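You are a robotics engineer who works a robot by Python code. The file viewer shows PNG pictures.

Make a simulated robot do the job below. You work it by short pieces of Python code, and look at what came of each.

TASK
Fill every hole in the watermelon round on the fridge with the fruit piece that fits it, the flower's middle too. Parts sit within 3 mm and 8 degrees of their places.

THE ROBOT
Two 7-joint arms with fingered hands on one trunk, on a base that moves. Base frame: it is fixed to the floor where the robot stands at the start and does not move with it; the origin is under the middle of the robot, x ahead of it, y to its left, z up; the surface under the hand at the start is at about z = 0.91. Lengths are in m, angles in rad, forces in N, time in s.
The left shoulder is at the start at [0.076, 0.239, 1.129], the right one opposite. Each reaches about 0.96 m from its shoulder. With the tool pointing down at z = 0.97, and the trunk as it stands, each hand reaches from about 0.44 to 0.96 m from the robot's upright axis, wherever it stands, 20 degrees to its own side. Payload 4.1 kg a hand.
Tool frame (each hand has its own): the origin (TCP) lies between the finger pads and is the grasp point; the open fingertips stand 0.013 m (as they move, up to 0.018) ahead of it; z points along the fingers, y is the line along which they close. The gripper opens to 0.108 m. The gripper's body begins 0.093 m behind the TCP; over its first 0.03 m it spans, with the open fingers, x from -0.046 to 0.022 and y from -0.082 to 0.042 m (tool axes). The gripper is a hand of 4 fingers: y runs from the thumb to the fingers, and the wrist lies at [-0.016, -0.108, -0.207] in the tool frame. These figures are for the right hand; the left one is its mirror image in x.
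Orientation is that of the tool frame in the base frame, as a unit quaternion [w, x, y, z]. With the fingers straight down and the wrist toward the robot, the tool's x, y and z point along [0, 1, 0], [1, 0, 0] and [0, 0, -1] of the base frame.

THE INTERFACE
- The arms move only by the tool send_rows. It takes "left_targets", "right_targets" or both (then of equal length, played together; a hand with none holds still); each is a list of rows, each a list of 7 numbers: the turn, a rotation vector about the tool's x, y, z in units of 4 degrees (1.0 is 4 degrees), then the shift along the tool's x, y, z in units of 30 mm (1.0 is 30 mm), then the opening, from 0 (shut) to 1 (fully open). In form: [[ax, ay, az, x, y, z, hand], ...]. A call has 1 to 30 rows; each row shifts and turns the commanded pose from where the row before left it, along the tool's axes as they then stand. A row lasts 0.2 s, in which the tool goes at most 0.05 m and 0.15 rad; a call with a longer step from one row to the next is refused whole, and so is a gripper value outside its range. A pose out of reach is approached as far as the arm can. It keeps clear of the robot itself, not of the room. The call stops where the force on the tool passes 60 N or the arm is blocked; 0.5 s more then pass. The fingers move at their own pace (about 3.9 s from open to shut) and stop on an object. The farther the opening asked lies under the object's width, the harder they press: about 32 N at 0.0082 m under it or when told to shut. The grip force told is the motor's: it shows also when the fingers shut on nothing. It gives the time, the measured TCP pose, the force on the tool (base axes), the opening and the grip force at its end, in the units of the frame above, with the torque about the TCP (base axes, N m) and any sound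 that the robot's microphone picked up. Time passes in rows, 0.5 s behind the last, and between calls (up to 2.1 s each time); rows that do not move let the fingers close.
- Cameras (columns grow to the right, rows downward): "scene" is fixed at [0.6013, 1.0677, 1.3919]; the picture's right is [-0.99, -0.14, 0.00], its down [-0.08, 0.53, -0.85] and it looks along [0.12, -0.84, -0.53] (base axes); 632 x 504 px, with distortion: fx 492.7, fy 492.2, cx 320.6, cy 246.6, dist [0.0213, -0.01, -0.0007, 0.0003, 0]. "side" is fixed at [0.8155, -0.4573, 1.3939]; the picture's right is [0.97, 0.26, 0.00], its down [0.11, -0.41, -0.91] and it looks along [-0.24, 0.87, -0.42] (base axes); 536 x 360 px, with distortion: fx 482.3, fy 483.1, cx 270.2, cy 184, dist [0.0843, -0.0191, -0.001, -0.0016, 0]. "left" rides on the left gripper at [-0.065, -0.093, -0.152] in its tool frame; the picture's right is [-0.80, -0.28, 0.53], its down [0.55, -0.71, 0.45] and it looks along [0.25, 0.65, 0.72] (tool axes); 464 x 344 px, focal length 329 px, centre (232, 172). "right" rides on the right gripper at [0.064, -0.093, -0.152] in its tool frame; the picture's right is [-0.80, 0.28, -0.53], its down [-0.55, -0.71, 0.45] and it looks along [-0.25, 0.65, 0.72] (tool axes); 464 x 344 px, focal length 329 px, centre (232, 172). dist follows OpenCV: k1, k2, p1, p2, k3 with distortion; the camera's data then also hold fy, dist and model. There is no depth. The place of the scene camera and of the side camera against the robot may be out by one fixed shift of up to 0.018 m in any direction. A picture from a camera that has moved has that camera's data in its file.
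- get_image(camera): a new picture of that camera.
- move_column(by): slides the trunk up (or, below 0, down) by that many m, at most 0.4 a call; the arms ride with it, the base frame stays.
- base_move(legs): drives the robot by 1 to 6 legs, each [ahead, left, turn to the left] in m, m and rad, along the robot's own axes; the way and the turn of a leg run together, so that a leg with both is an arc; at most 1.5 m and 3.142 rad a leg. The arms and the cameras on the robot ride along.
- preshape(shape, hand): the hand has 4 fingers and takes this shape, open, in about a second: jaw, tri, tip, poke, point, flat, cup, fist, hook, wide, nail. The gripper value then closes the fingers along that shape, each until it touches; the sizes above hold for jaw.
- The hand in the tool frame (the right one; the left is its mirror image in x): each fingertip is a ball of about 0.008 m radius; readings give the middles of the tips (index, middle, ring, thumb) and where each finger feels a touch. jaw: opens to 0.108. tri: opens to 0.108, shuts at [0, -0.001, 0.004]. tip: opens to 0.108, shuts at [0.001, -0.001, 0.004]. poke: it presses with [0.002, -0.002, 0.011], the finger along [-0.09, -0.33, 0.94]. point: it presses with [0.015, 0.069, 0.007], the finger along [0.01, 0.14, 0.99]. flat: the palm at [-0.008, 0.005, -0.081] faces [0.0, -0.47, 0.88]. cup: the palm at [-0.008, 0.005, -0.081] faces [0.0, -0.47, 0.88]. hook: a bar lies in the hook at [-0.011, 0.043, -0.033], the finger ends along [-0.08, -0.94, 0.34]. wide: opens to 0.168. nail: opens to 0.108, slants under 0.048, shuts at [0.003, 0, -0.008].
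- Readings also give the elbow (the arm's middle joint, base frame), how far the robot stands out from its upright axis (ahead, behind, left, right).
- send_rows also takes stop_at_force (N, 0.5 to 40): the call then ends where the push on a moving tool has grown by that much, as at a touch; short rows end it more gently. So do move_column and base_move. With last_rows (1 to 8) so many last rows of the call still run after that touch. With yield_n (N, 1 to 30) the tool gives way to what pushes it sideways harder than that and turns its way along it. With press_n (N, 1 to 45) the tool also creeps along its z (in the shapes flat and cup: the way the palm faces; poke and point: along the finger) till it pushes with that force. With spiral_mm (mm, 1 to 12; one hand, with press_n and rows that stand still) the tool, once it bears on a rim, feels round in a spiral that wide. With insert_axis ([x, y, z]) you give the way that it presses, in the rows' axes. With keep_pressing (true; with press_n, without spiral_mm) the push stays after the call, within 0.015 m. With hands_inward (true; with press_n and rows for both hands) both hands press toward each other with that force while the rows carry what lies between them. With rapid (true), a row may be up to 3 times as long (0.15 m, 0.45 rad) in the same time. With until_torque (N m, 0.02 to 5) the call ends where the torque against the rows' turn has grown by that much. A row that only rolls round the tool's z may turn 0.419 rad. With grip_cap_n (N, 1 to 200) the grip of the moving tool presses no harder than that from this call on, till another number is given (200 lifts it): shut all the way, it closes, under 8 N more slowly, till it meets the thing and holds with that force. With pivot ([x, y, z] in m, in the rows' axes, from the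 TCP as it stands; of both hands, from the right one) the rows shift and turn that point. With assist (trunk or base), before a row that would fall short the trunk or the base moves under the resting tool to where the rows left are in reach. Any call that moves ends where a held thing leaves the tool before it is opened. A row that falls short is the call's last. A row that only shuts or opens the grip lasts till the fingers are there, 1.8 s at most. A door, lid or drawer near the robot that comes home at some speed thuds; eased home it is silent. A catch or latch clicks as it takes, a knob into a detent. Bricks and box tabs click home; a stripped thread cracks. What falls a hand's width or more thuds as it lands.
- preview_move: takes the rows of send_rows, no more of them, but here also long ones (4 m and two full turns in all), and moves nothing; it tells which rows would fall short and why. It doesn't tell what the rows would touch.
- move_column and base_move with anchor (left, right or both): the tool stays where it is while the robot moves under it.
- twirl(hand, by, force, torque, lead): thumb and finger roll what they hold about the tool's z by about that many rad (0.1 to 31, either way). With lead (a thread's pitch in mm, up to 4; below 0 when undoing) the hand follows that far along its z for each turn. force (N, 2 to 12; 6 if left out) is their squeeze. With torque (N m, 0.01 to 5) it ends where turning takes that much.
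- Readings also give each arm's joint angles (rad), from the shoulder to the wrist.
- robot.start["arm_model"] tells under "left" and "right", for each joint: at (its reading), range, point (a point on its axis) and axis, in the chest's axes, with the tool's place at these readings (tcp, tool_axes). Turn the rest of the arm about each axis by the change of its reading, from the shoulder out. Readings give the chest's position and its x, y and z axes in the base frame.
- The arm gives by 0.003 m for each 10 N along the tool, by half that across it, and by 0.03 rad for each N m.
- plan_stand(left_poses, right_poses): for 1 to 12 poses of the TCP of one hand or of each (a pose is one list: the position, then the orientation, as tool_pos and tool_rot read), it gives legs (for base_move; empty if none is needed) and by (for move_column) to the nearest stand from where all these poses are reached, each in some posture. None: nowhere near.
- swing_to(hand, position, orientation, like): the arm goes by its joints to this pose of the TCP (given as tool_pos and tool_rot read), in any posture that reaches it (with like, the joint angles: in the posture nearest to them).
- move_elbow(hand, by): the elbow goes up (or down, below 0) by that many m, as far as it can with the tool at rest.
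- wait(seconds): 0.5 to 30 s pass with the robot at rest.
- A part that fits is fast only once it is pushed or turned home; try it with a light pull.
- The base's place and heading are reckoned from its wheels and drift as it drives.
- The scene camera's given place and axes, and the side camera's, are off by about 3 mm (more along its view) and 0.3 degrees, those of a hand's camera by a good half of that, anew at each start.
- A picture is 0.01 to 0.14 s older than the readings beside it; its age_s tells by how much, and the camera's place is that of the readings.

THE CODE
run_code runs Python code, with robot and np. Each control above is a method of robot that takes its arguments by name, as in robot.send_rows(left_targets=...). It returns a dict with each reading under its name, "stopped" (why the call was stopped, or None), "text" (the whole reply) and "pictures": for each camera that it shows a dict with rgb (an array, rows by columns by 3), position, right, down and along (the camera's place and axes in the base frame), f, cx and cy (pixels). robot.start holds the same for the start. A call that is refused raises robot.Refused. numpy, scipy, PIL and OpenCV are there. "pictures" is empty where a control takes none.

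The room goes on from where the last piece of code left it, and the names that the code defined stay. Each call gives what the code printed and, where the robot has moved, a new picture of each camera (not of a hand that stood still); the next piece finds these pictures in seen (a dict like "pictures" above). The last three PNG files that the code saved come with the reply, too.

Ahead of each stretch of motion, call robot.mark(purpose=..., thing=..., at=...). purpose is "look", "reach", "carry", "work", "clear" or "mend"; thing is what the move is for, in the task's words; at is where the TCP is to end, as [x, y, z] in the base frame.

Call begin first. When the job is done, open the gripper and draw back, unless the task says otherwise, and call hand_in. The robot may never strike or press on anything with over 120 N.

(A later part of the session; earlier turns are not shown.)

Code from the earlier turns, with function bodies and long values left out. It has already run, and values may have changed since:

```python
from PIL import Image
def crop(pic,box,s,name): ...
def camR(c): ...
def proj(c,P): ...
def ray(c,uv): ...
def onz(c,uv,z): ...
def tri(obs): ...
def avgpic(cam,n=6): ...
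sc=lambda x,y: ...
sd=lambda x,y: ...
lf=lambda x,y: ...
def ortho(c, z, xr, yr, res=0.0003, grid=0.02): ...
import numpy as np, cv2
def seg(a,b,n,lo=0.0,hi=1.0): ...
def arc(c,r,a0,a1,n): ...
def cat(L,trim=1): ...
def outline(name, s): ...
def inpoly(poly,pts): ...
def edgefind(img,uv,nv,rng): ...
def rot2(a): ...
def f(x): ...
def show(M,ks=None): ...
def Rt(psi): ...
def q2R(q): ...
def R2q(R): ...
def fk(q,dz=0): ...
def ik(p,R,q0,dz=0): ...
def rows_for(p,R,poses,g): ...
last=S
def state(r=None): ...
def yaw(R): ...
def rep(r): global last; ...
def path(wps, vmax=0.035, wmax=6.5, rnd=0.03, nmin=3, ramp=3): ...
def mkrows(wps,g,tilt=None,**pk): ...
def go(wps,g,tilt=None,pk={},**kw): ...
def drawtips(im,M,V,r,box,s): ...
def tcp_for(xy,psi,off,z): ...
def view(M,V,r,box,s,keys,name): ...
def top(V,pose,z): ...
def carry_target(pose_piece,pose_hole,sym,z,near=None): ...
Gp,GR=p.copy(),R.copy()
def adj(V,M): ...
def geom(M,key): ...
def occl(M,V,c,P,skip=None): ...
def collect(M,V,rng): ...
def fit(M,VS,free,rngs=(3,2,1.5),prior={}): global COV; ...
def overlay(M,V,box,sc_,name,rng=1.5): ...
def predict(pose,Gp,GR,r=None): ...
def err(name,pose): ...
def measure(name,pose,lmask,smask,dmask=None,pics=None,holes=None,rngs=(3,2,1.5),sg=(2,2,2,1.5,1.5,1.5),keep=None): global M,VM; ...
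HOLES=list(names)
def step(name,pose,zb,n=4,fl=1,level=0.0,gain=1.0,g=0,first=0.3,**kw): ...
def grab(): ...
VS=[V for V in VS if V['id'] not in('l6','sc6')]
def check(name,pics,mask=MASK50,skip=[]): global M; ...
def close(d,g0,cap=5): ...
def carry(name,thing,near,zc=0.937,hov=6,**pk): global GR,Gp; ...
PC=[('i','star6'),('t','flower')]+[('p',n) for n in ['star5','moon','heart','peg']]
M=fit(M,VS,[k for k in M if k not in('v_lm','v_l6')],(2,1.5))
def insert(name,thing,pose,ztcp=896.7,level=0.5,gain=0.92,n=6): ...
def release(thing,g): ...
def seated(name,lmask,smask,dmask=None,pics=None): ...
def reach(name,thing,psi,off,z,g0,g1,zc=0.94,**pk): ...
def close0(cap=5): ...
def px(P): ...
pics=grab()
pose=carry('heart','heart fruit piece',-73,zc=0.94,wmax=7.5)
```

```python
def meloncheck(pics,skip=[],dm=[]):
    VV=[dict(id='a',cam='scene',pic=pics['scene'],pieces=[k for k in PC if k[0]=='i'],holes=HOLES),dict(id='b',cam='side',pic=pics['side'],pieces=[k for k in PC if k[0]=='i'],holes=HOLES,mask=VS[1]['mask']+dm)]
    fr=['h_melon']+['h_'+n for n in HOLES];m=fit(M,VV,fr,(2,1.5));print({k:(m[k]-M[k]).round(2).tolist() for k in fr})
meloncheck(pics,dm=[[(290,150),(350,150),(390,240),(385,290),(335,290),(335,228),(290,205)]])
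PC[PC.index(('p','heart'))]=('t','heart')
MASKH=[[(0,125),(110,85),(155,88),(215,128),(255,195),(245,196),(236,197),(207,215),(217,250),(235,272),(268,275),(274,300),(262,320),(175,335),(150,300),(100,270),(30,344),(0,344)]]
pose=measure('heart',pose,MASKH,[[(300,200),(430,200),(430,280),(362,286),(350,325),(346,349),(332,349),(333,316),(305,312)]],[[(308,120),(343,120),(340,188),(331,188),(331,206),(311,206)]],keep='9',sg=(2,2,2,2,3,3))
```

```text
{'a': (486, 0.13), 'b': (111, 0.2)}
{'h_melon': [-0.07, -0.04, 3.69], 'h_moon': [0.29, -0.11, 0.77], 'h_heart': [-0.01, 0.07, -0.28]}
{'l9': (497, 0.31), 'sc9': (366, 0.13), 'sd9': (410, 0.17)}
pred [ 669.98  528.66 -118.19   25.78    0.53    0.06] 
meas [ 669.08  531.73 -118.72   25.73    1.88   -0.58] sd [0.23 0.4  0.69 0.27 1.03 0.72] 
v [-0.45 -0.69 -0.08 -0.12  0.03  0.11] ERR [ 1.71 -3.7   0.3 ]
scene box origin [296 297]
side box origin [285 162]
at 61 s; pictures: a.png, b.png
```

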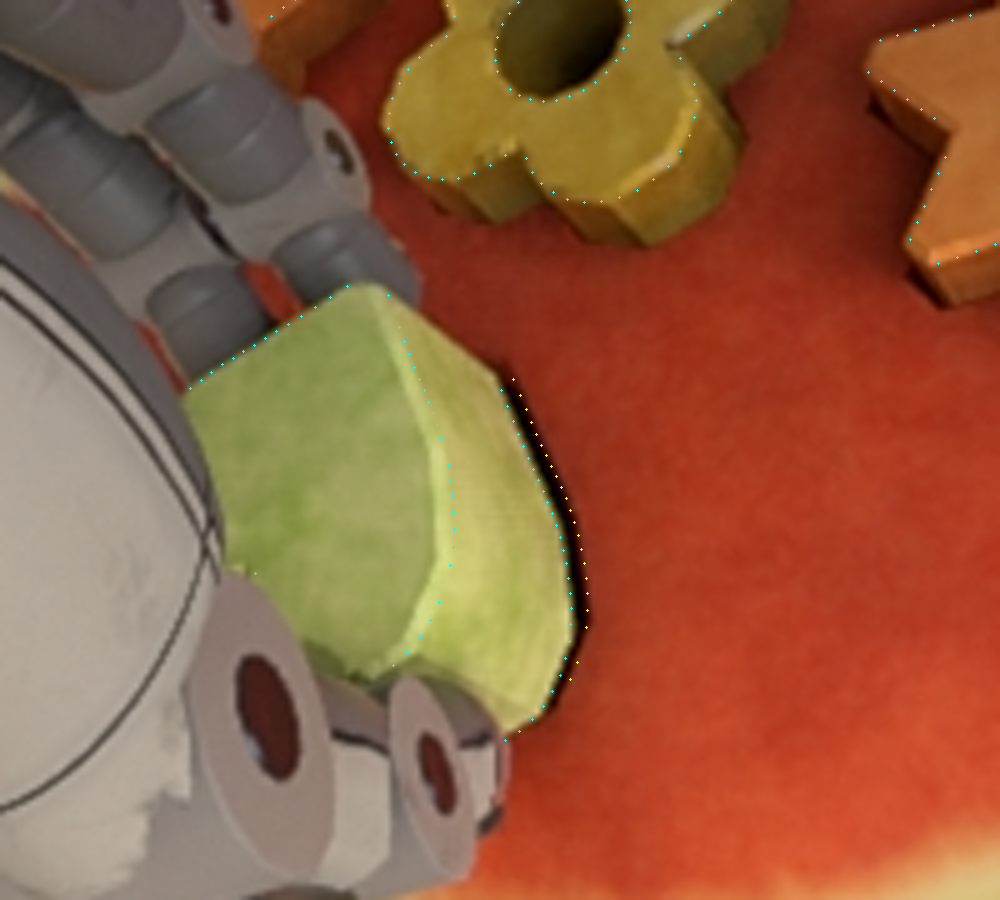

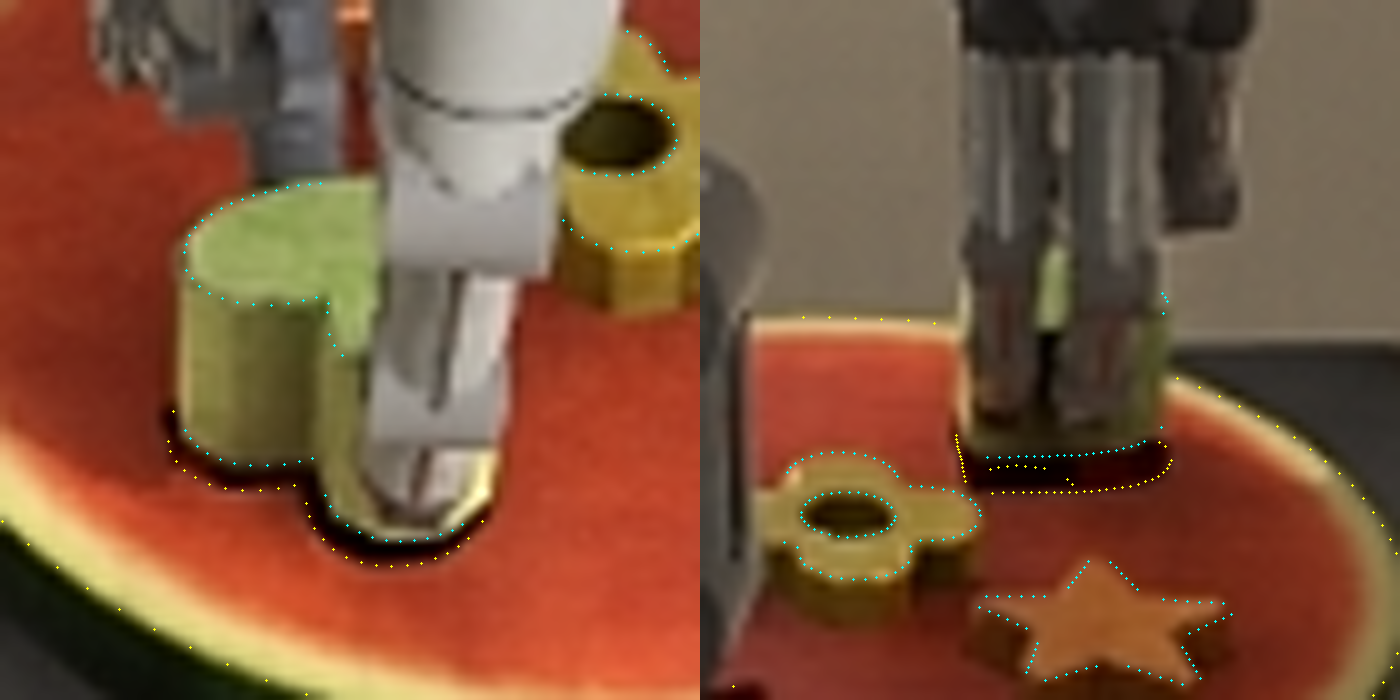

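```python
def glob():
    global M
    M=fit(M,VS,[k for k in M if k not in('v_lm','v_l6')],(2,1.5),prior={'s_heart':(M['s_heart'].copy(),0.3)})
    show(M,[k for k in M if k[0] in 'hitcz' or k in('p_moon','p_peg')]);print({k:M[k][:3].round(1).tolist() for k in M if k[0]=='v'})
M['t_flower']=np.array([634.57,465.34,15.66,24.07,0.01,1.27]);M['t_star5']=np.array([696.12,428.5,102.69,23.8,1.28,0.05])
glob();print(err('heart',M['t_heart']))
```

```text
{'sc0': (1000, 0.13), 'sd0': (817, 0.14), 'l0': (908, 0.13), 'l1': (348, 0.15), 'l2': (325, 0.16), 'l3': (415, 0.19), 'l4': (387, 0.21), 'l5': (400, 0.22), 'sc5': (792, 0.14), 'l7': (400, 0.23), 'sc7': (556, 0.12), 'sd7': (496, 0.15), 'l8': (316, 0.19), 'sc8': (500, 0.13), 'sd8': (428, 0.13), 'l9': (498, 0.22), 'sc9': (368, 0.14), 'sd9': (412, 0.12)}
p_moon [707.91, 298.39, 11.02]
p_peg [710.53, 228.49, 0.06]
h_star5 [697.85, 429.9, 102.55]
h_star6 [574.66, 496.76, 88.62]
h_flower [636.25, 463.32, 16.54]
h_moon [598.71, 393.89, -118.14]
h_heart [671.16, 528.19, -118.83]
h_melon [636.44, 463.09, 1.42]
z [861.73, 880.52, 891.92, 901.93]
c [1.16]
cam_scene [4.48, 10.34, -0.16, -0.38, 0.07, 0.03]
cam_side [2.51, 11.07, -0.24, -0.09, 0.17, -0.05]
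cam_left [0.76, 1.46, -3.25, -0.09, 0.15, 0.04]
intr [0.29, 0.23]
t_star6 [572.88, 499.11, -91.49, 26.65, -0.58, 0.14]
i_star6 [574.3, 497.44, 88.88, 0.15, 0.09, -0.03]
t_flower [635.07, 465.34, 15.54, 24.04, -0.12, 1.17]
i_flower [637.32, 462.74, 17.38, 0.13, 0.08, -0.35]
t_star5 [696.62, 428.61, 102.69, 23.8, 1.37, 0.04]
i_star5 [697.36, 430.62, 103.26, 0.05, -0.3, 0.26]
t_heart [669.63, 532.21, -118.56, 25.94, 2.82, -0.78]
{'v_l1': [0.3, 0.0, -0.2], 'v_l0': [-0.1, -0.1, 0.2], 'v_l2': [0.1, 0.3, 0.5], 'v_l3': [-0.1, -0.5, 0.3], 'v_l4': [-0.4, -0.1, -0.0], 'v_l5': [1.4, -0.2, -0.8], 'v_l6': [-0.3, 0.0, -0.1], 'v_lm': [0.4, 0.9, 0.4], 'v_l7': [-0.9, 0.4, -0.2], 'v_l8': [-0.1, 0.3, 0.0], 'v_l9': [-0.2, -0.3, 0.2]}
[ 1.52757052 -4.01143543 -0.27517227]
at 61 s; pictures: none, as the robot has not moved
```

```python
pose=M['t_heart'].copy();p,R=state();e=err('heart',pose)
robot.mark(purpose='carry',thing='heart fruit piece',at=[p[0]+e[0]/1000,p[1]+e[1]/1000,0.8985])
pose=step('heart',pose,pose[3]-(p[2]*1000-898.5),n=7,fl=2,gain=0.92,level=0.7,first=0.3,stop_at_force=3)
if pose[3]<11.5 and not last['stopped']: release('heart fruit piece',0.52)
```

```text
t 62.5 stopped None pos [667.3 526.5 901.1] psi -73.42 zaxis [-0.0169 -0.0227] F [-1.2, -0.7, -1.2] w 0.0413 gf 5.3
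  tips [[-8.1, 26.4, 5.1], [9.2, 27.2, 3.7], [27.1, -5.0, -69.5], [3.2, -31.2, 3.1]] q [1.023, 1.197, -0.759, 0.986, 2.039, -1.527, -1.288]
   left_touch [[-0.0092, 0.0212, 0.0052], [0.0091, 0.0208, 0.0034], None, [0.0033, -0.0238, 0.0029]]
   left joints allow a turn about the tool's z of [0.349, -4.189]
  piece [ 673.66  527.96 -119.23   12.3     0.75   -0.19] err [-2.5   0.24  0.4 ]
at 62 s; pictures: scene, left, side
```

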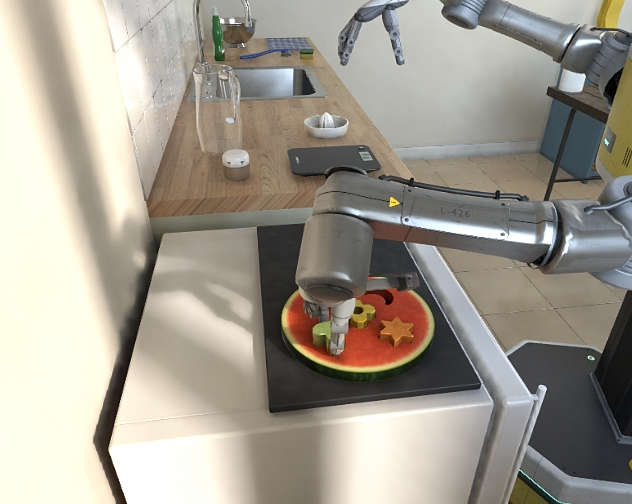

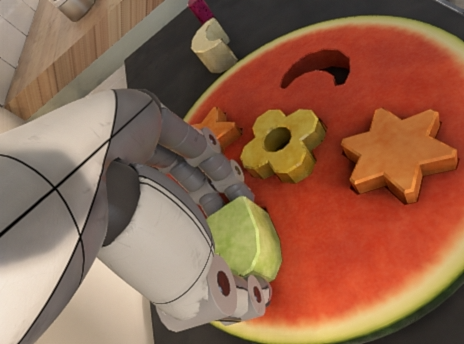

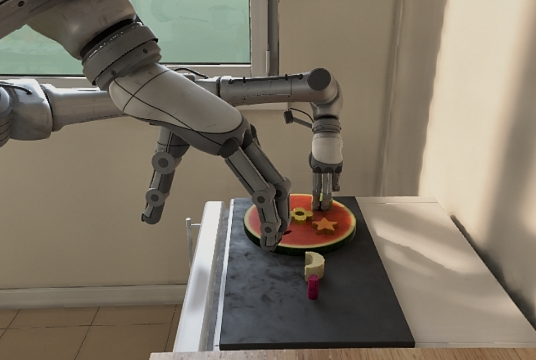

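```python
HOLES.remove('heart');th9=M['t_heart'].copy()
pose=measure('heart',pose,MASKH,[[(296,215),(430,215),(430,292),(357,300),(348,335),(344,357),(329,357),(331,323),(302,320)]],[[(308,120),(345,120),(342,194),(333,194),(333,211),(311,211)]],sg=(2,2,2,2,2,2))
```

```text
{'lm': (437, 0.22), 'scm': (261, 0.15), 'sdm': (339, 0.12)}
pred [ 673.66  527.96 -119.23   12.3     0.75   -0.19] 
meas [ 672.15  530.4  -118.86   11.65    0.34    2.69] sd [0.84 0.84 1.29 0.99 1.3  1.02] 
v [-0.05 -0.11  0.71 -0.12 -0.04  0.02] ERR [-0.99 -2.2   0.03]
scene box origin [294 303]
side box origin [286 168]
at 62 s; pictures: a.png, b.png
```

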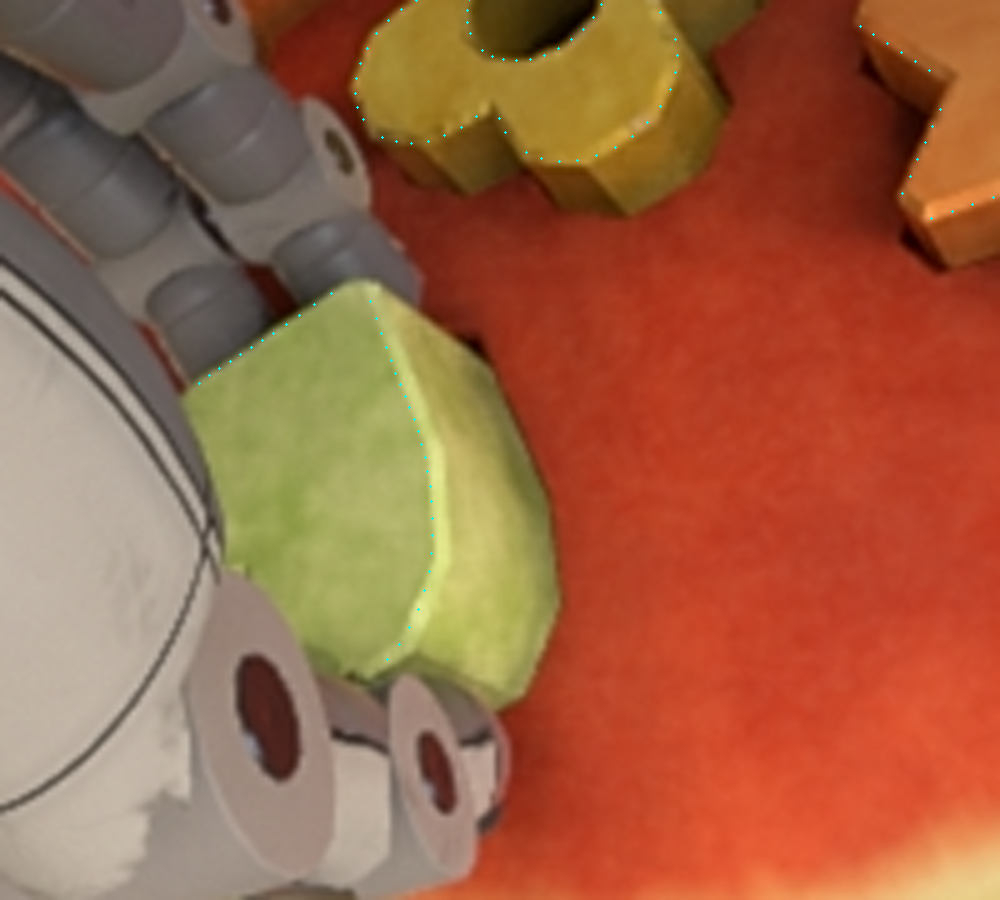

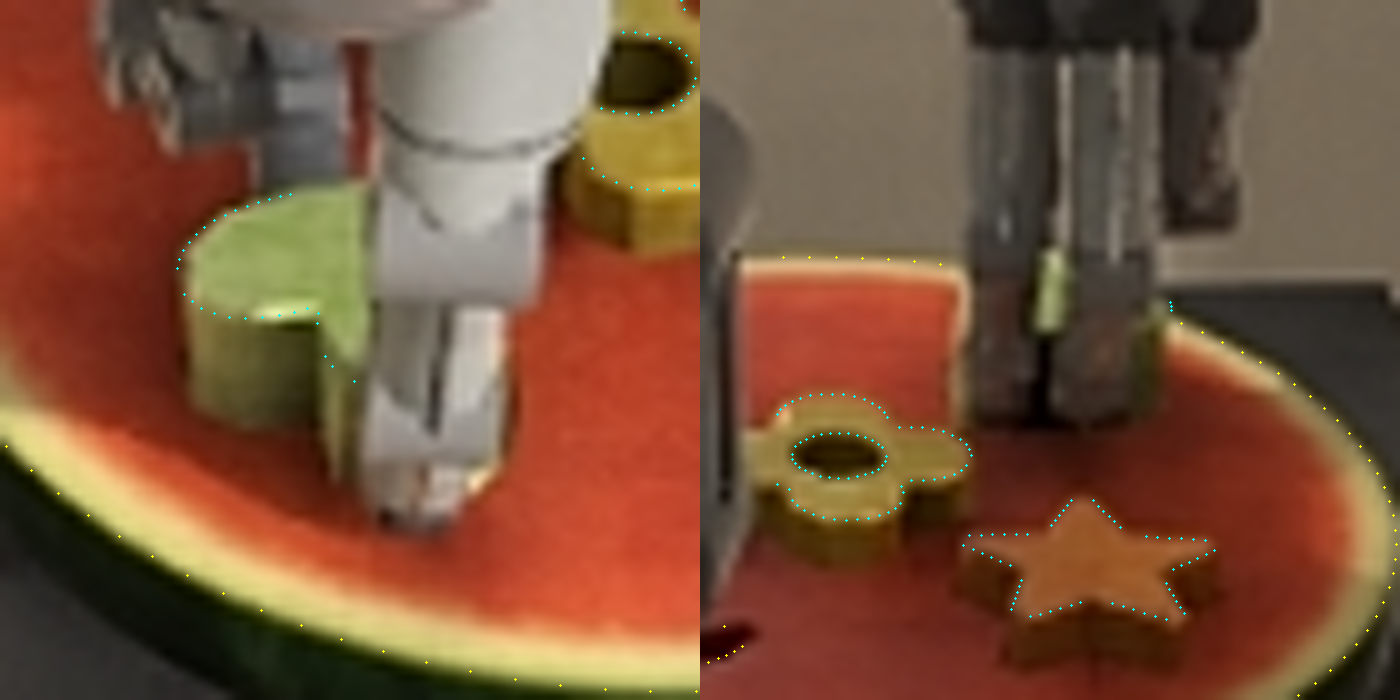

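```python
p,R=state();d=np.array([-1.3,-0.6,-3.0])/1000
r=robot.send_rows(left_targets=rows_for(p,R,[(p+d/2,R),(p+d,R)],0),stop_at_force=3);rep(r)
release('heart fruit piece',0.52)
pics=grab()
ok=seated('heart',[[(0,125),(110,85),(155,88),(215,122),(255,190),(238,200),(207,220),(217,255),(235,282),(270,285),(276,310),(262,330),(175,340),(150,300),(100,270),(30,344),(0,344)]],[[(296,215),(430,215),(430,294),(358,302),(349,337),(345,362),(329,362),(331,323),(302,320)]],[[(308,120),(345,120),(342,196),(333,196),(333,213),(310,213)]],pics=pics);M['t_heart']=th9
```

```text
t 63.4 stopped None pos [663.9 525.9 896.4] psi -73.42 zaxis [-0.0172 -0.0207] F [0.4, 0.0, 1.0] w 0.0413 gf 4.4
  tips [[-8.1, 26.4, 5.1], [9.2, 27.2, 3.7], [27.1, -5.0, -69.5], [3.2, -31.2, 3.1]] q [1.012, 1.203, -0.757, 1.004, 2.039, -1.517, -1.283]
   left_touch [[-0.0087, 0.0211, 0.005], [0.0092, 0.0211, 0.0043], None, [0.0026, -0.0272, 0.0051]]
   left joints allow a turn about the tool's z of [0.349, -4.189]
t 64.9 stopped None pos [663.5 525.6 896.2] psi -73.31 zaxis [-0.0172 -0.0207] F [0.1, -0.4, 3.2] w 0.0612 gf 0.0
  tips [[-10.5, 36.5, 4.5], [8.0, 37.9, 4.5], [26.9, -8.2, -60.1], [4.7, -40.2, 3.1]] q [1.012, 1.203, -0.759, 1.005, 2.039, -1.517, -1.281]
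   left_mean force [0.36, -0.53, 2.7]
   left_touch [None, None, None, [0.0006, -0.045, 0.0113]]
   left joints allow a turn about the tool's z of [0.349, -4.189]
{'lm': (437, 0.22), 'scm': (255, 0.13), 'sdm': (330, 0.12)}
pred [ 671.16  528.19 -118.83    0.      0.      0.  ] 
meas [ 671.17  527.6  -118.73   -0.11    0.14    0.05] sd [0.62 0.63 1.04 0.65 0.83 0.89] 
v [-0.18  0.09 -0.38 -0.   -0.05 -0.  ] ERR [-0.01  0.59 -0.11]
scene box origin [295 308]
side box origin [285 173]
at 65 s; pictures: scene, left, side, a.png, b.png
```

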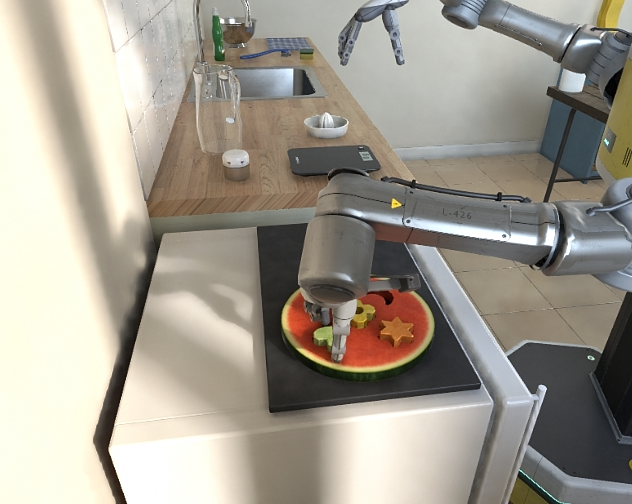

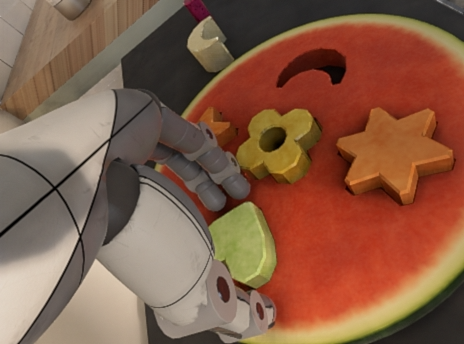

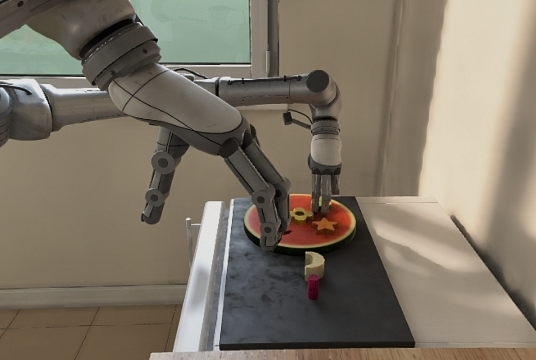

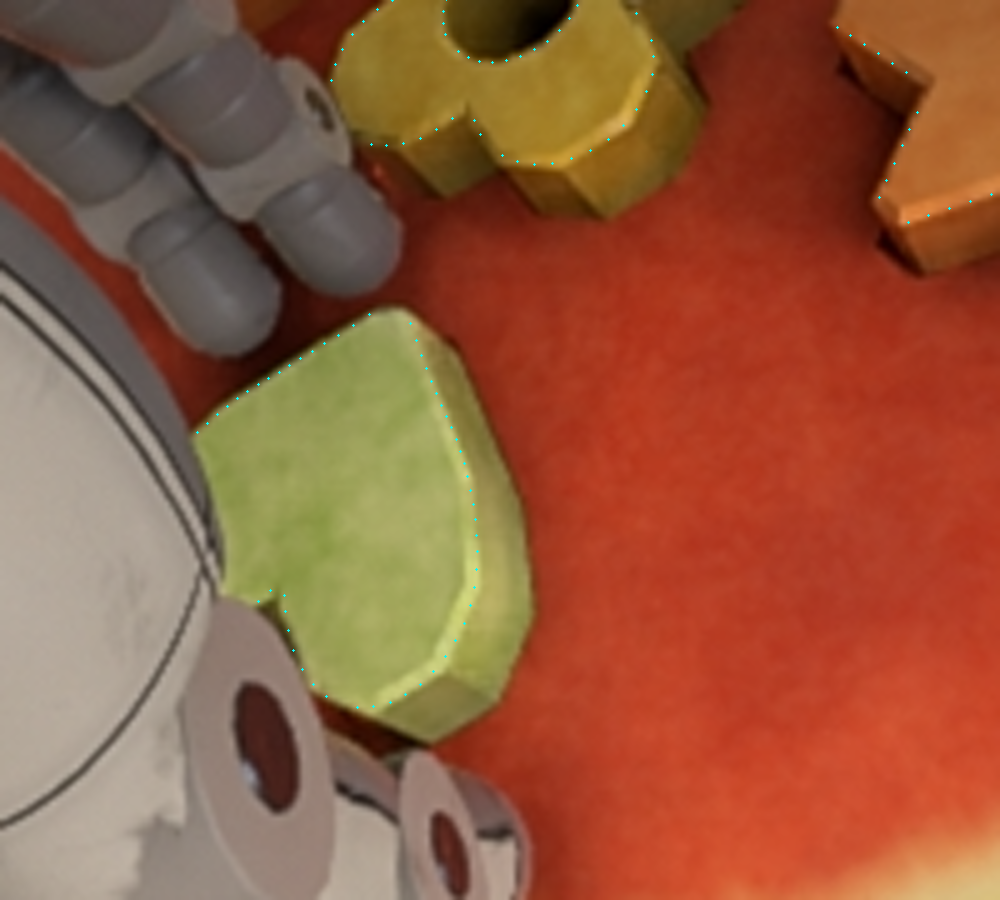

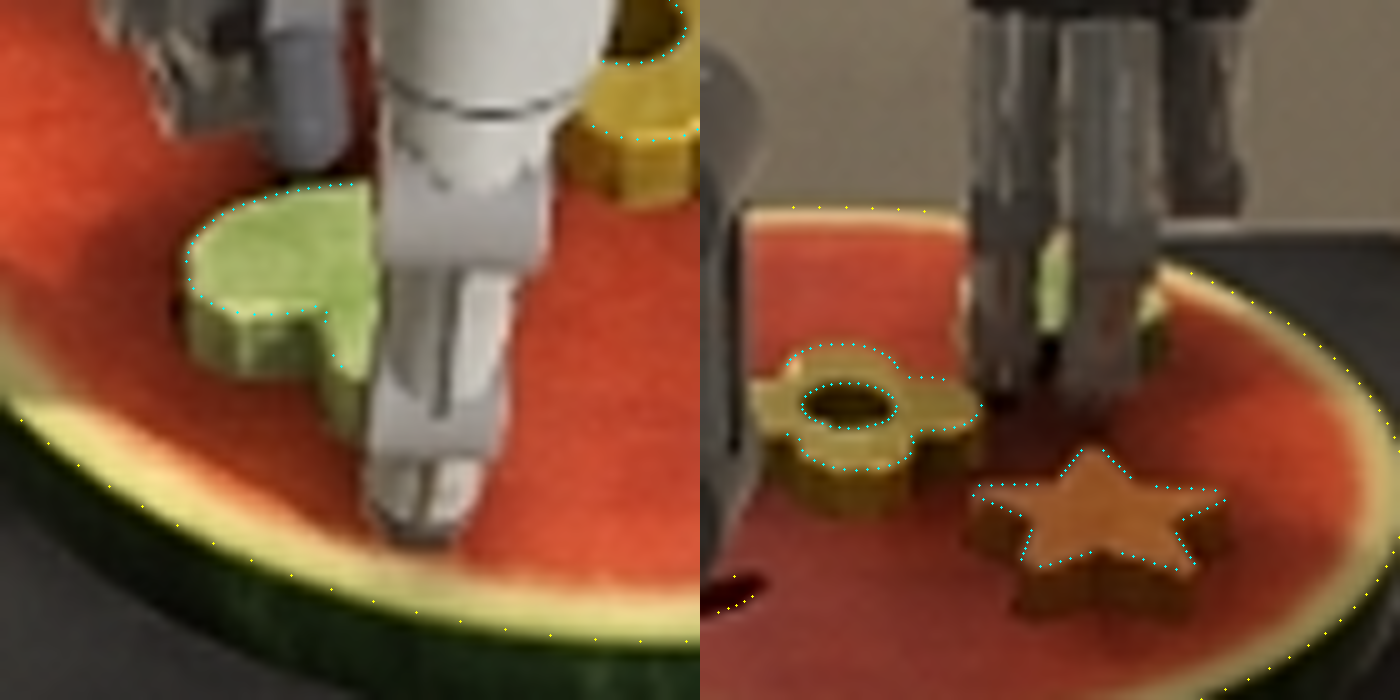

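```python
reach('moon','moon fruit piece',10.5,[0.3,-0.5],889.5,0.58,0.32,zc=0.94,wmax=7.5,ramp=4)
pics=grab();check('moon',pics,mask=MASKH)
def orthov(V,key,z,res=0.00012,hw=0.04):
    x,y=M[key[0]+'_'+key[1]][:2]/1000;im=ortho(adj(V,M),z/1000,(x-hw,x+hw),(y-hw,y+hw),res,0)[:660,:660].copy()
    for P in geom(M,key)[0]: cv2.circle(im,(int((y+hw-P[1])/res),int((x+hw-P[0])/res)),2,(0,255,255),-1)
    return im
VI={V['id']:V for V in VS}
Image.fromarray(np.hstack([orthov(VI['l8'],('p','moon','top'),M['z'][2]),orthov(VI['l7'],('h','moon','top'),M['z'][1])])).save('c.png')
```

```text
18 rows
t 68.9 stopped None pos [709.7 298.1 888.7] psi 10.62 zaxis [ 0.0021 -0.0069] F [-0.1, -0.4, 0.2] w 0.0365 gf 0.1
  tips [[-10.0, 24.4, 4.2], [9.4, 24.7, 3.6], [26.9, -8.2, -60.1], [1.9, -25.5, 2.6]] q [1.056, 1.127, -1.115, 1.906, 0.81, -1.255, 1.297]
   left joints allow a turn about the tool's z of [2.793, -2.094]
[0.70845145 0.29819096 0.8895    ] 10.5
{'lm': (123, 0.28)}
v [-0.07  0.09 -0.73 -0.07  0.03  0.04] piece top in tool [ 0.49 -1.65 -3.96]
at 69 s; pictures: scene, left, side, a.png, c.png
```

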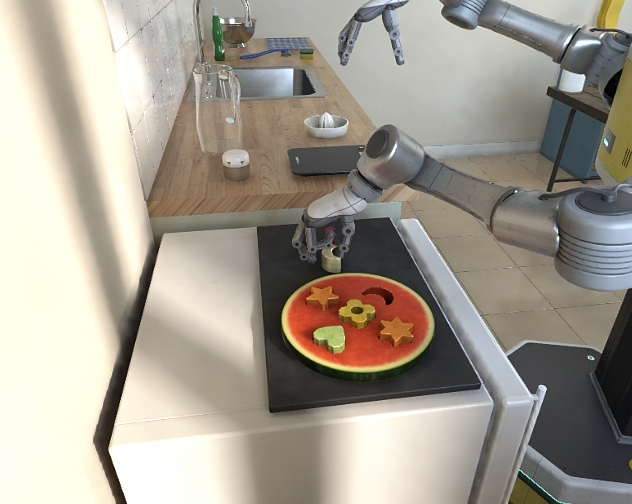

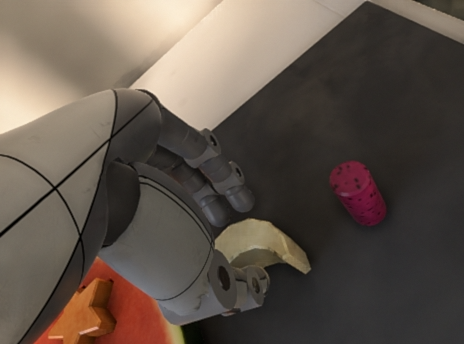

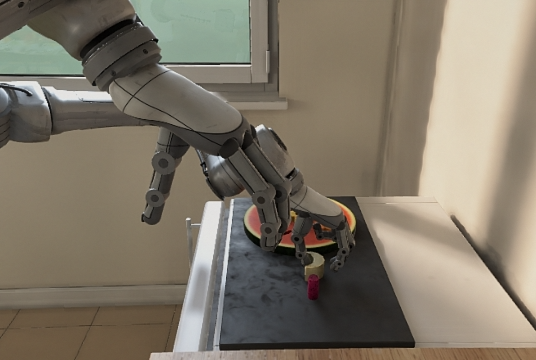

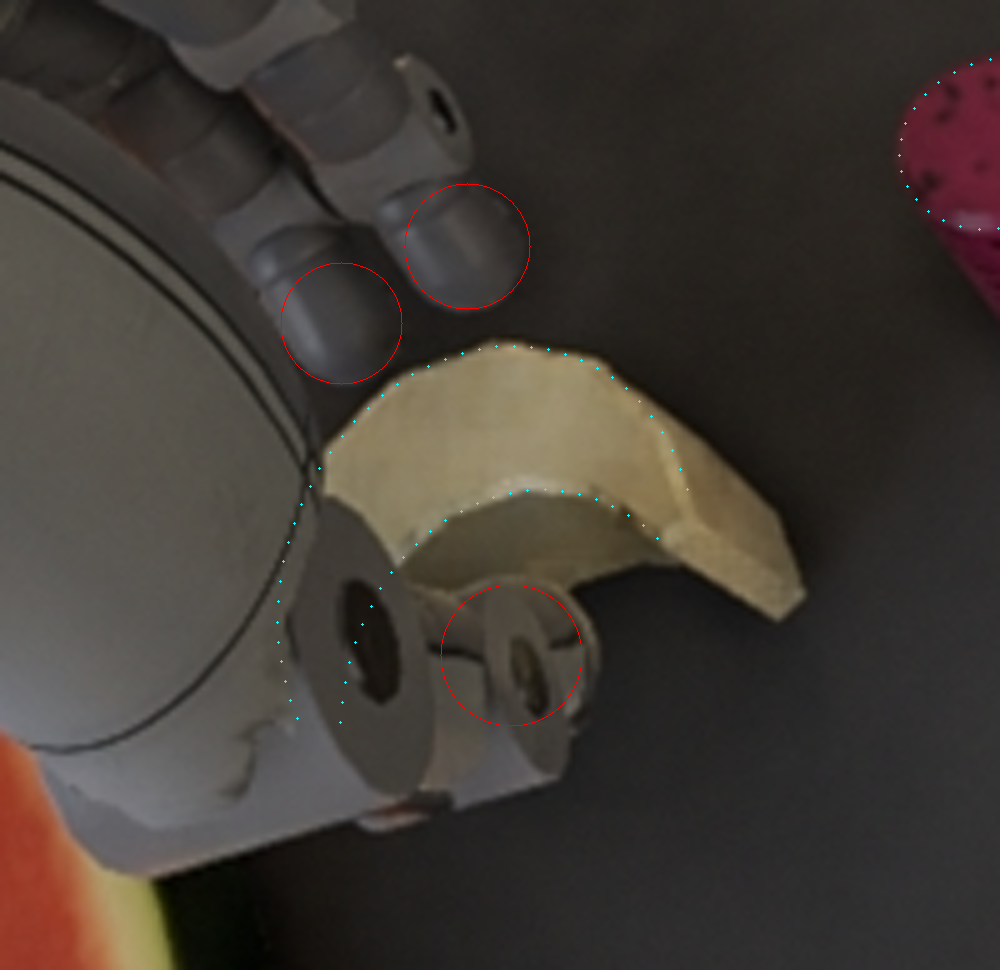

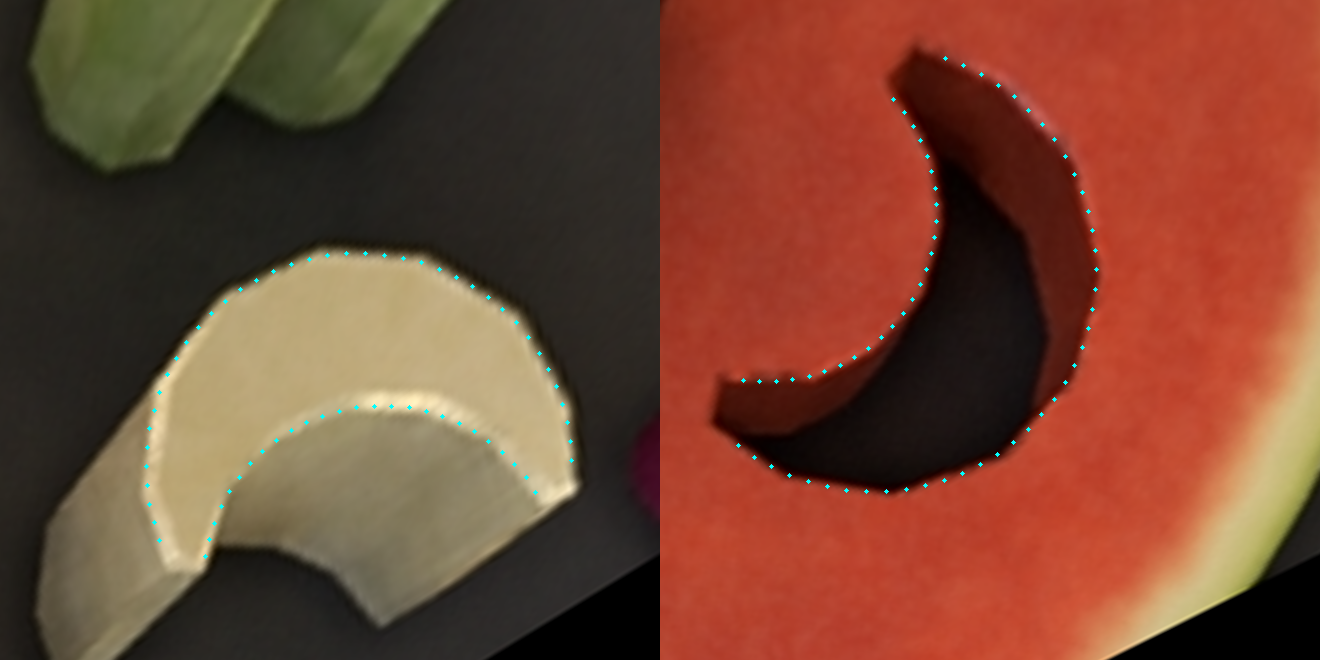

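```python
VS.append(dict(id='l10',cam='left',pic=pics['left'],rs=1.5,pieces=list(PC),holes=list(HOLES),mask=[[(0,125),(110,85),(155,88),(215,128),(257,195),(252,212),(232,222),(213,235),(217,250),(235,265),(268,266),(274,290),(262,308),(178,328),(150,298),(100,262),(30,344),(0,344)]]));M['v_l10']=M['v_lm'].copy()
r=close([0,-0.8,-1.2],0.27)
tc=r.get('left_touch')
if tc and tc[0] and tc[1] and tc[3] and r['left_grip_width']>0.01: pose=carry('moon','moon fruit piece',-118,zc=0.938,wmax=7.5);print(pose)
```

```text
t 71.1 stopped None pos [709.2 297.4 891.9] psi 10.55 zaxis [ 0.0036 -0.0082] F [1.4, 0.1, 1.2] w 0.011 gf 5.0
  tips [[-10.2, 11.2, 5.5], [8.4, 12.1, 3.8], [27.0, -7.6, -66.3], [1.6, -18.5, 3.1]] q [1.058, 1.129, -1.112, 1.909, 0.813, -1.258, 1.297]
   left_mean force [-0.36, -0.01, 0.22]
   left_touch [[-0.0074, 0.0042, 0.0048], [0.0076, 0.0069, 0.0041], None, [-0.0001, -0.0124, 0.0033]]
   left joints allow a turn about the tool's z of [2.793, -2.094]
23 rows
t 76.2 stopped None pos [595.8 395.2 917.4] psi -118.60 zaxis [-0.0058  0.0097] F [0.7, 0.5, 1.0] w 0.0119 gf 4.8
  tips [[-10.2, 11.2, 5.5], [8.4, 12.1, 3.8], [27.2, -5.8, -69.7], [1.6, -18.5, 3.1]] q [1.08, 1.218, -0.867, 1.445, 2.157, -1.719, -1.543]
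   left_touch [[-0.0087, 0.0051, 0.0056], [0.0078, 0.0068, 0.0041], None, [0.0, -0.0112, 0.0028]]
   left joints allow a turn about the tool's z of [1.745, -4.014]
[np.float64(0.5971174894571849), np.float64(0.3935135034960412), np.float64(0.9165)] -118.61608561064072
[ 597.47487813  395.79759079 -118.12807446   25.50822182    0.42091071
   -0.16310222]
at 76 s; pictures: scene, left, side
```

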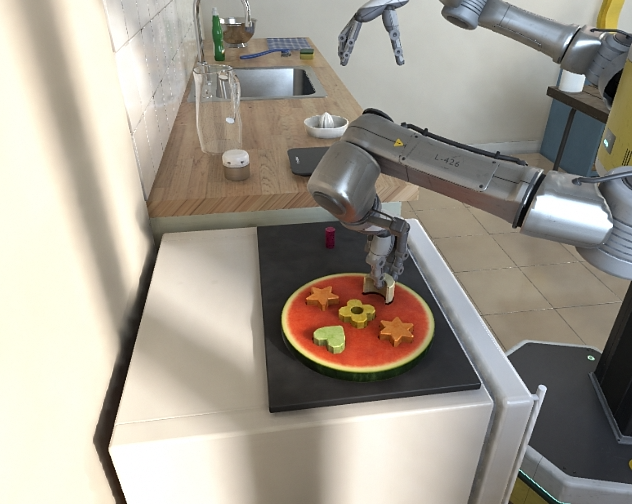

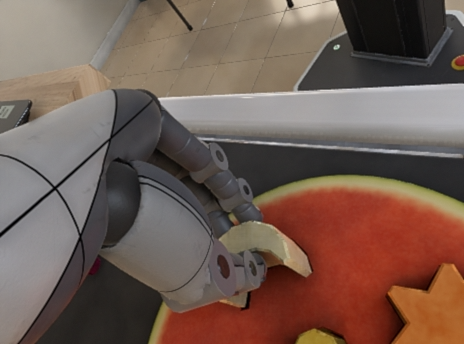

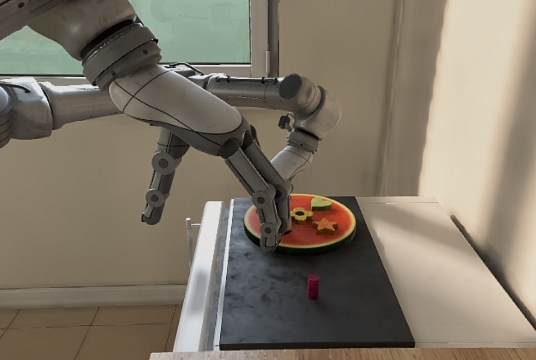

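```python
_out0=outline
def outline(name,s):
    if name=='moon' and len(s)==5:
        R,r,d,a,b=s;t=R-(r-d);c=-(R-t/2)
        V=[np.array([c+R*np.cos(k*np.radians(a)/4),R*np.sin(k*np.radians(a)/4)]) for k in range(-4,5)]+[np.array([c-d+r*np.cos(k*np.radians(b)/4),r*np.sin(k*np.radians(b)/4)]) for k in range(4,-5,-1)]
        return cat([seg(V[i],V[(i+1)%18],5 if i<8 else 3,*((0.25,0.75) if i in(8,17) else (0,1))) for i in range(18)],0)
    return _out0(name,s)
M['s_moon']=np.array([25.95,21.6,14.5,106,76.])
M=fit(M,VS,['s_moon','p_moon','h_moon','v_l10'],(2,1.5,1.5));show(M,['s_moon','p_moon','h_moon'])
Image.fromarray(np.hstack([orthov(VI['l8'],('p','moon','top'),M['z'][2]),orthov(VI['l7'],('h','moon','top'),M['z'][1])])).save('c.png')
PC[PC.index(('p','moon'))]=('t','moon')
MASKM=[[(0,125),(110,85),(155,88),(225,142),(255,185),(266,220),(250,219),(232,224),(217,238),(228,254),(262,250),(268,272),(258,290),(228,298),(178,315),(150,290),(100,258),(30,344),(0,344)]]
pose=measure('moon',predict(M['p_moon'],Gp,GR),MASKM,[[(360,200),(415,200),(408,260),(398,281),(386,275),(384,286),(372,286),(366,262)]],keep='11',sg=(2.5,2.5,2,2,3,3),rngs=(3.5,3,2,1.5))
```

```text
{'sc0': (1014, 0.13), 'sd0': (830, 0.14), 'l0': (931, 0.13), 'l1': (356, 0.15), 'l2': (326, 0.16), 'l3': (415, 0.19), 'l4': (387, 0.21), 'l5': (409, 0.2), 'sc5': (806, 0.14), 'l7': (395, 0.19), 'sc7': (482, 0.12), 'sd7': (467, 0.15), 'l8': (342, 0.18), 'sc8': (429, 0.14), 'sd8': (427, 0.12), 'l9': (493, 0.19), 'sc9': (349, 0.14), 'sd9': (373, 0.12), 'l10': (129, 0.26)}
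s_moon [26.13, 21.74, 14.41, 108.48, 73.06]
p_moon [708.24, 298.44, 10.93]
h_moon [598.57, 393.61, -118.13]
{'l11': (128, 0.24), 'sc11': (550, 0.15)}
pred [ 597.3   395.51 -118.23   25.51    0.42   -0.16] 
meas [ 598.03  396.86 -120.4    24.73   -0.4    -0.34] sd [0.35 0.41 0.71 0.53 0.83 0.55] 
v [ 0.41  0.29 -0.36  0.06 -0.07 -0.01] ERR [ 0.54 -3.25  2.27]
scene box origin [348 248]
at 76 s; pictures: c.png, a.png, b.png
```

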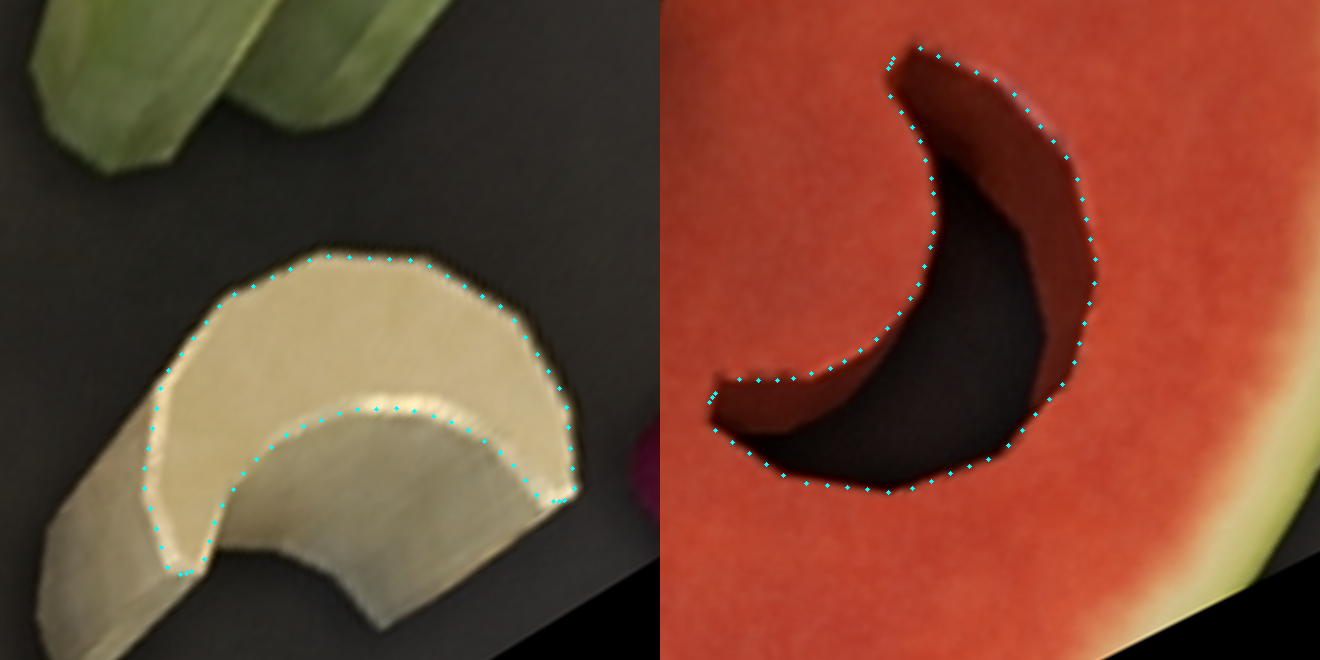

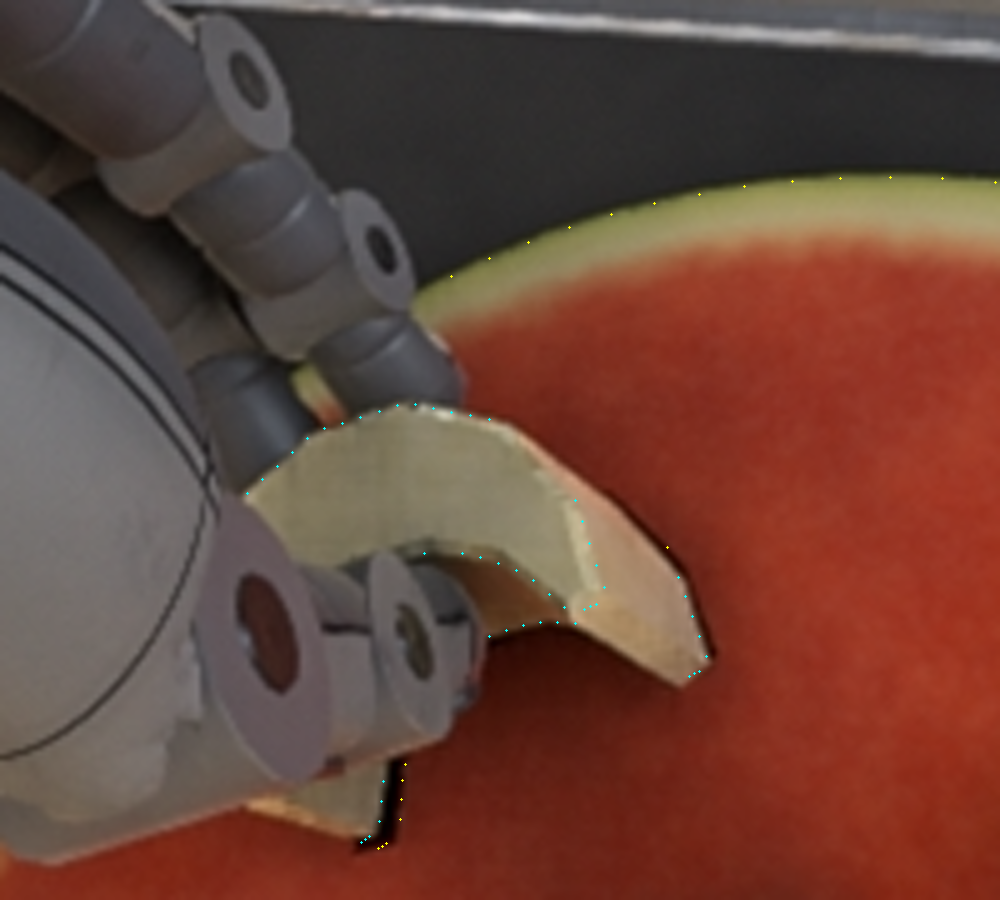

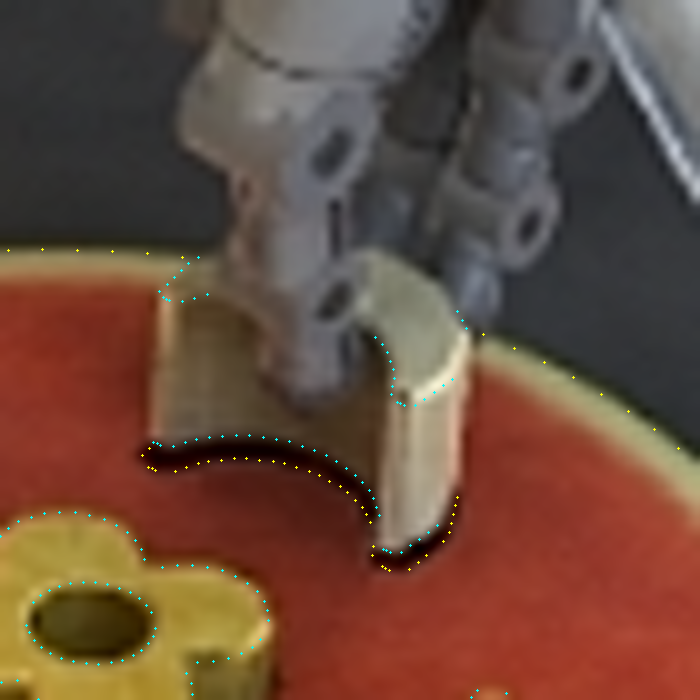

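```python
tm11=pose.copy();p,R=state();e=err('moon',pose)
robot.mark(purpose='carry',thing='moon fruit piece',at=[p[0]+e[0]/1000,p[1]+e[1]/1000,0.8985])
pose=step('moon',pose,pose[3]-(p[2]*1000-898.5),n=7,fl=2,gain=0.85,level=0.0,first=0.25,stop_at_force=3)
if pose[3]<9 and not last['stopped']: release('moon fruit piece',0.29)
```

```text
t 77.9 stopped None pos [596.7 391.2 896.9] psi -116.71 zaxis [-0.0088  0.0062] F [0.5, -0.4, -0.2] w 0.0119 gf 5.3
  tips [[-10.2, 11.2, 5.5], [8.4, 12.1, 3.8], [27.2, -5.8, -69.7], [1.6, -18.5, 3.1]] q [1.049, 1.208, -0.867, 1.45, 2.14, -1.677, -1.529]
   left_touch [[-0.0079, 0.0049, 0.0046], [0.0081, 0.0062, 0.004], None, [0.0007, -0.0111, 0.0027]]
   left joints allow a turn about the tool's z of [1.745, -4.014]
  piece [ 598.79  392.83 -118.51    4.22   -0.58   -0.19] err [-0.22  0.78  0.38]
t 79.4 stopped None pos [596.6 391.1 897.2] psi -116.71 zaxis [-0.0088  0.0062] F [0.1, -0.4, 1.4] w 0.0294 gf 0.0
  tips [[-10.3, 24.3, 5.6], [9.2, 23.3, 3.4], [26.4, -8.3, -60.4], [1.9, -24.7, 2.9]] q [1.049, 1.208, -0.867, 1.45, 2.14, -1.677, -1.529]
   left_mean force [0.24, -0.23, 0.0]
   left joints allow a turn about the tool's z of [1.745, -4.014]
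at 79 s; pictures: scene, left, side
```

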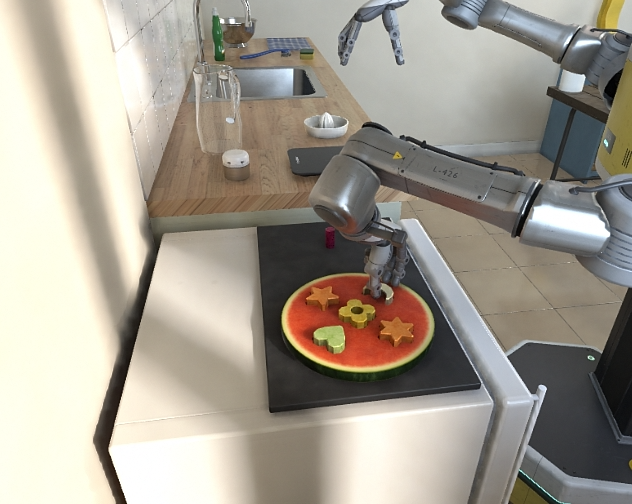

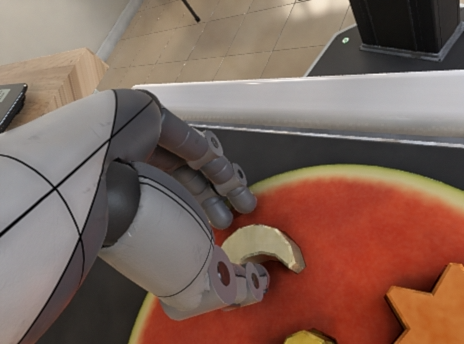

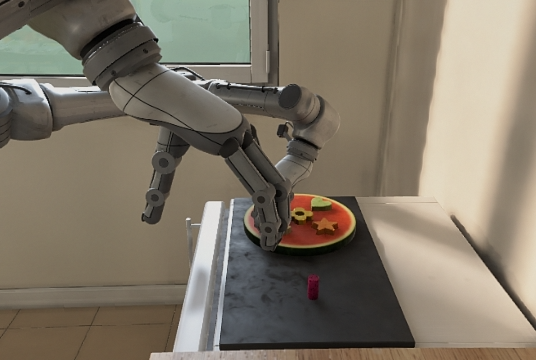

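```python
HOLES.remove('moon');MASK30=VS[[V['id'] for V in VS].index('l10')]['mask']
ok=seated('moon',MASK30,[[(360,210),(415,210),(407,270),(397,291),(384,283),(382,299),(369,299),(363,272)]]);M['t_moon']=tm11
if ok:
    reach('peg',"flower's middle fruit piece",-28,[-0.2,-1.5],899.5,0.31,0.36,zc=0.945,wmax=7.5,ramp=4)
    pics=grab();check('peg',pics,mask=MASK30)
```

```text
{'lm': (89, 0.28), 'scm': (483, 0.14)}
pred [ 598.57  393.61 -118.13    0.      0.      0.  ] 
meas [ 599.11  393.71 -118.      0.07   -0.2    -0.49] sd [0.56 0.79 1.03 0.71 0.99 0.97] 
v [ 0.12 -0.04 -0.   -0.03 -0.02  0.01] ERR [-0.54 -0.1  -0.13]
scene box origin [347 258]
18 rows
t 83.5 stopped None pos [712.7 228.4 899.4] psi -27.74 zaxis [ 0.0027 -0.0007] F [0.3, -0.6, 0.1] w 0.0365 gf 0.1
  tips [[-9.0, 27.2, 4.7], [9.1, 26.9, 3.7], [26.4, -8.3, -60.4], [2.4, -27.9, 3.7]] q [1.138, 1.107, -1.136, 1.852, 1.129, -0.948, 0.607]
   left joints allow a turn about the tool's z of [2.094, -2.618]
[0.71195001 0.22796162 0.8995    ] -28
{'lm': (43, 0.13)}
v [-0.25  0.27 -0.17  0.03  0.04  0.03] piece top in tool [-1.05 -1.61 -2.71]
at 83 s; pictures: scene, left, side, b.png, a.png
```

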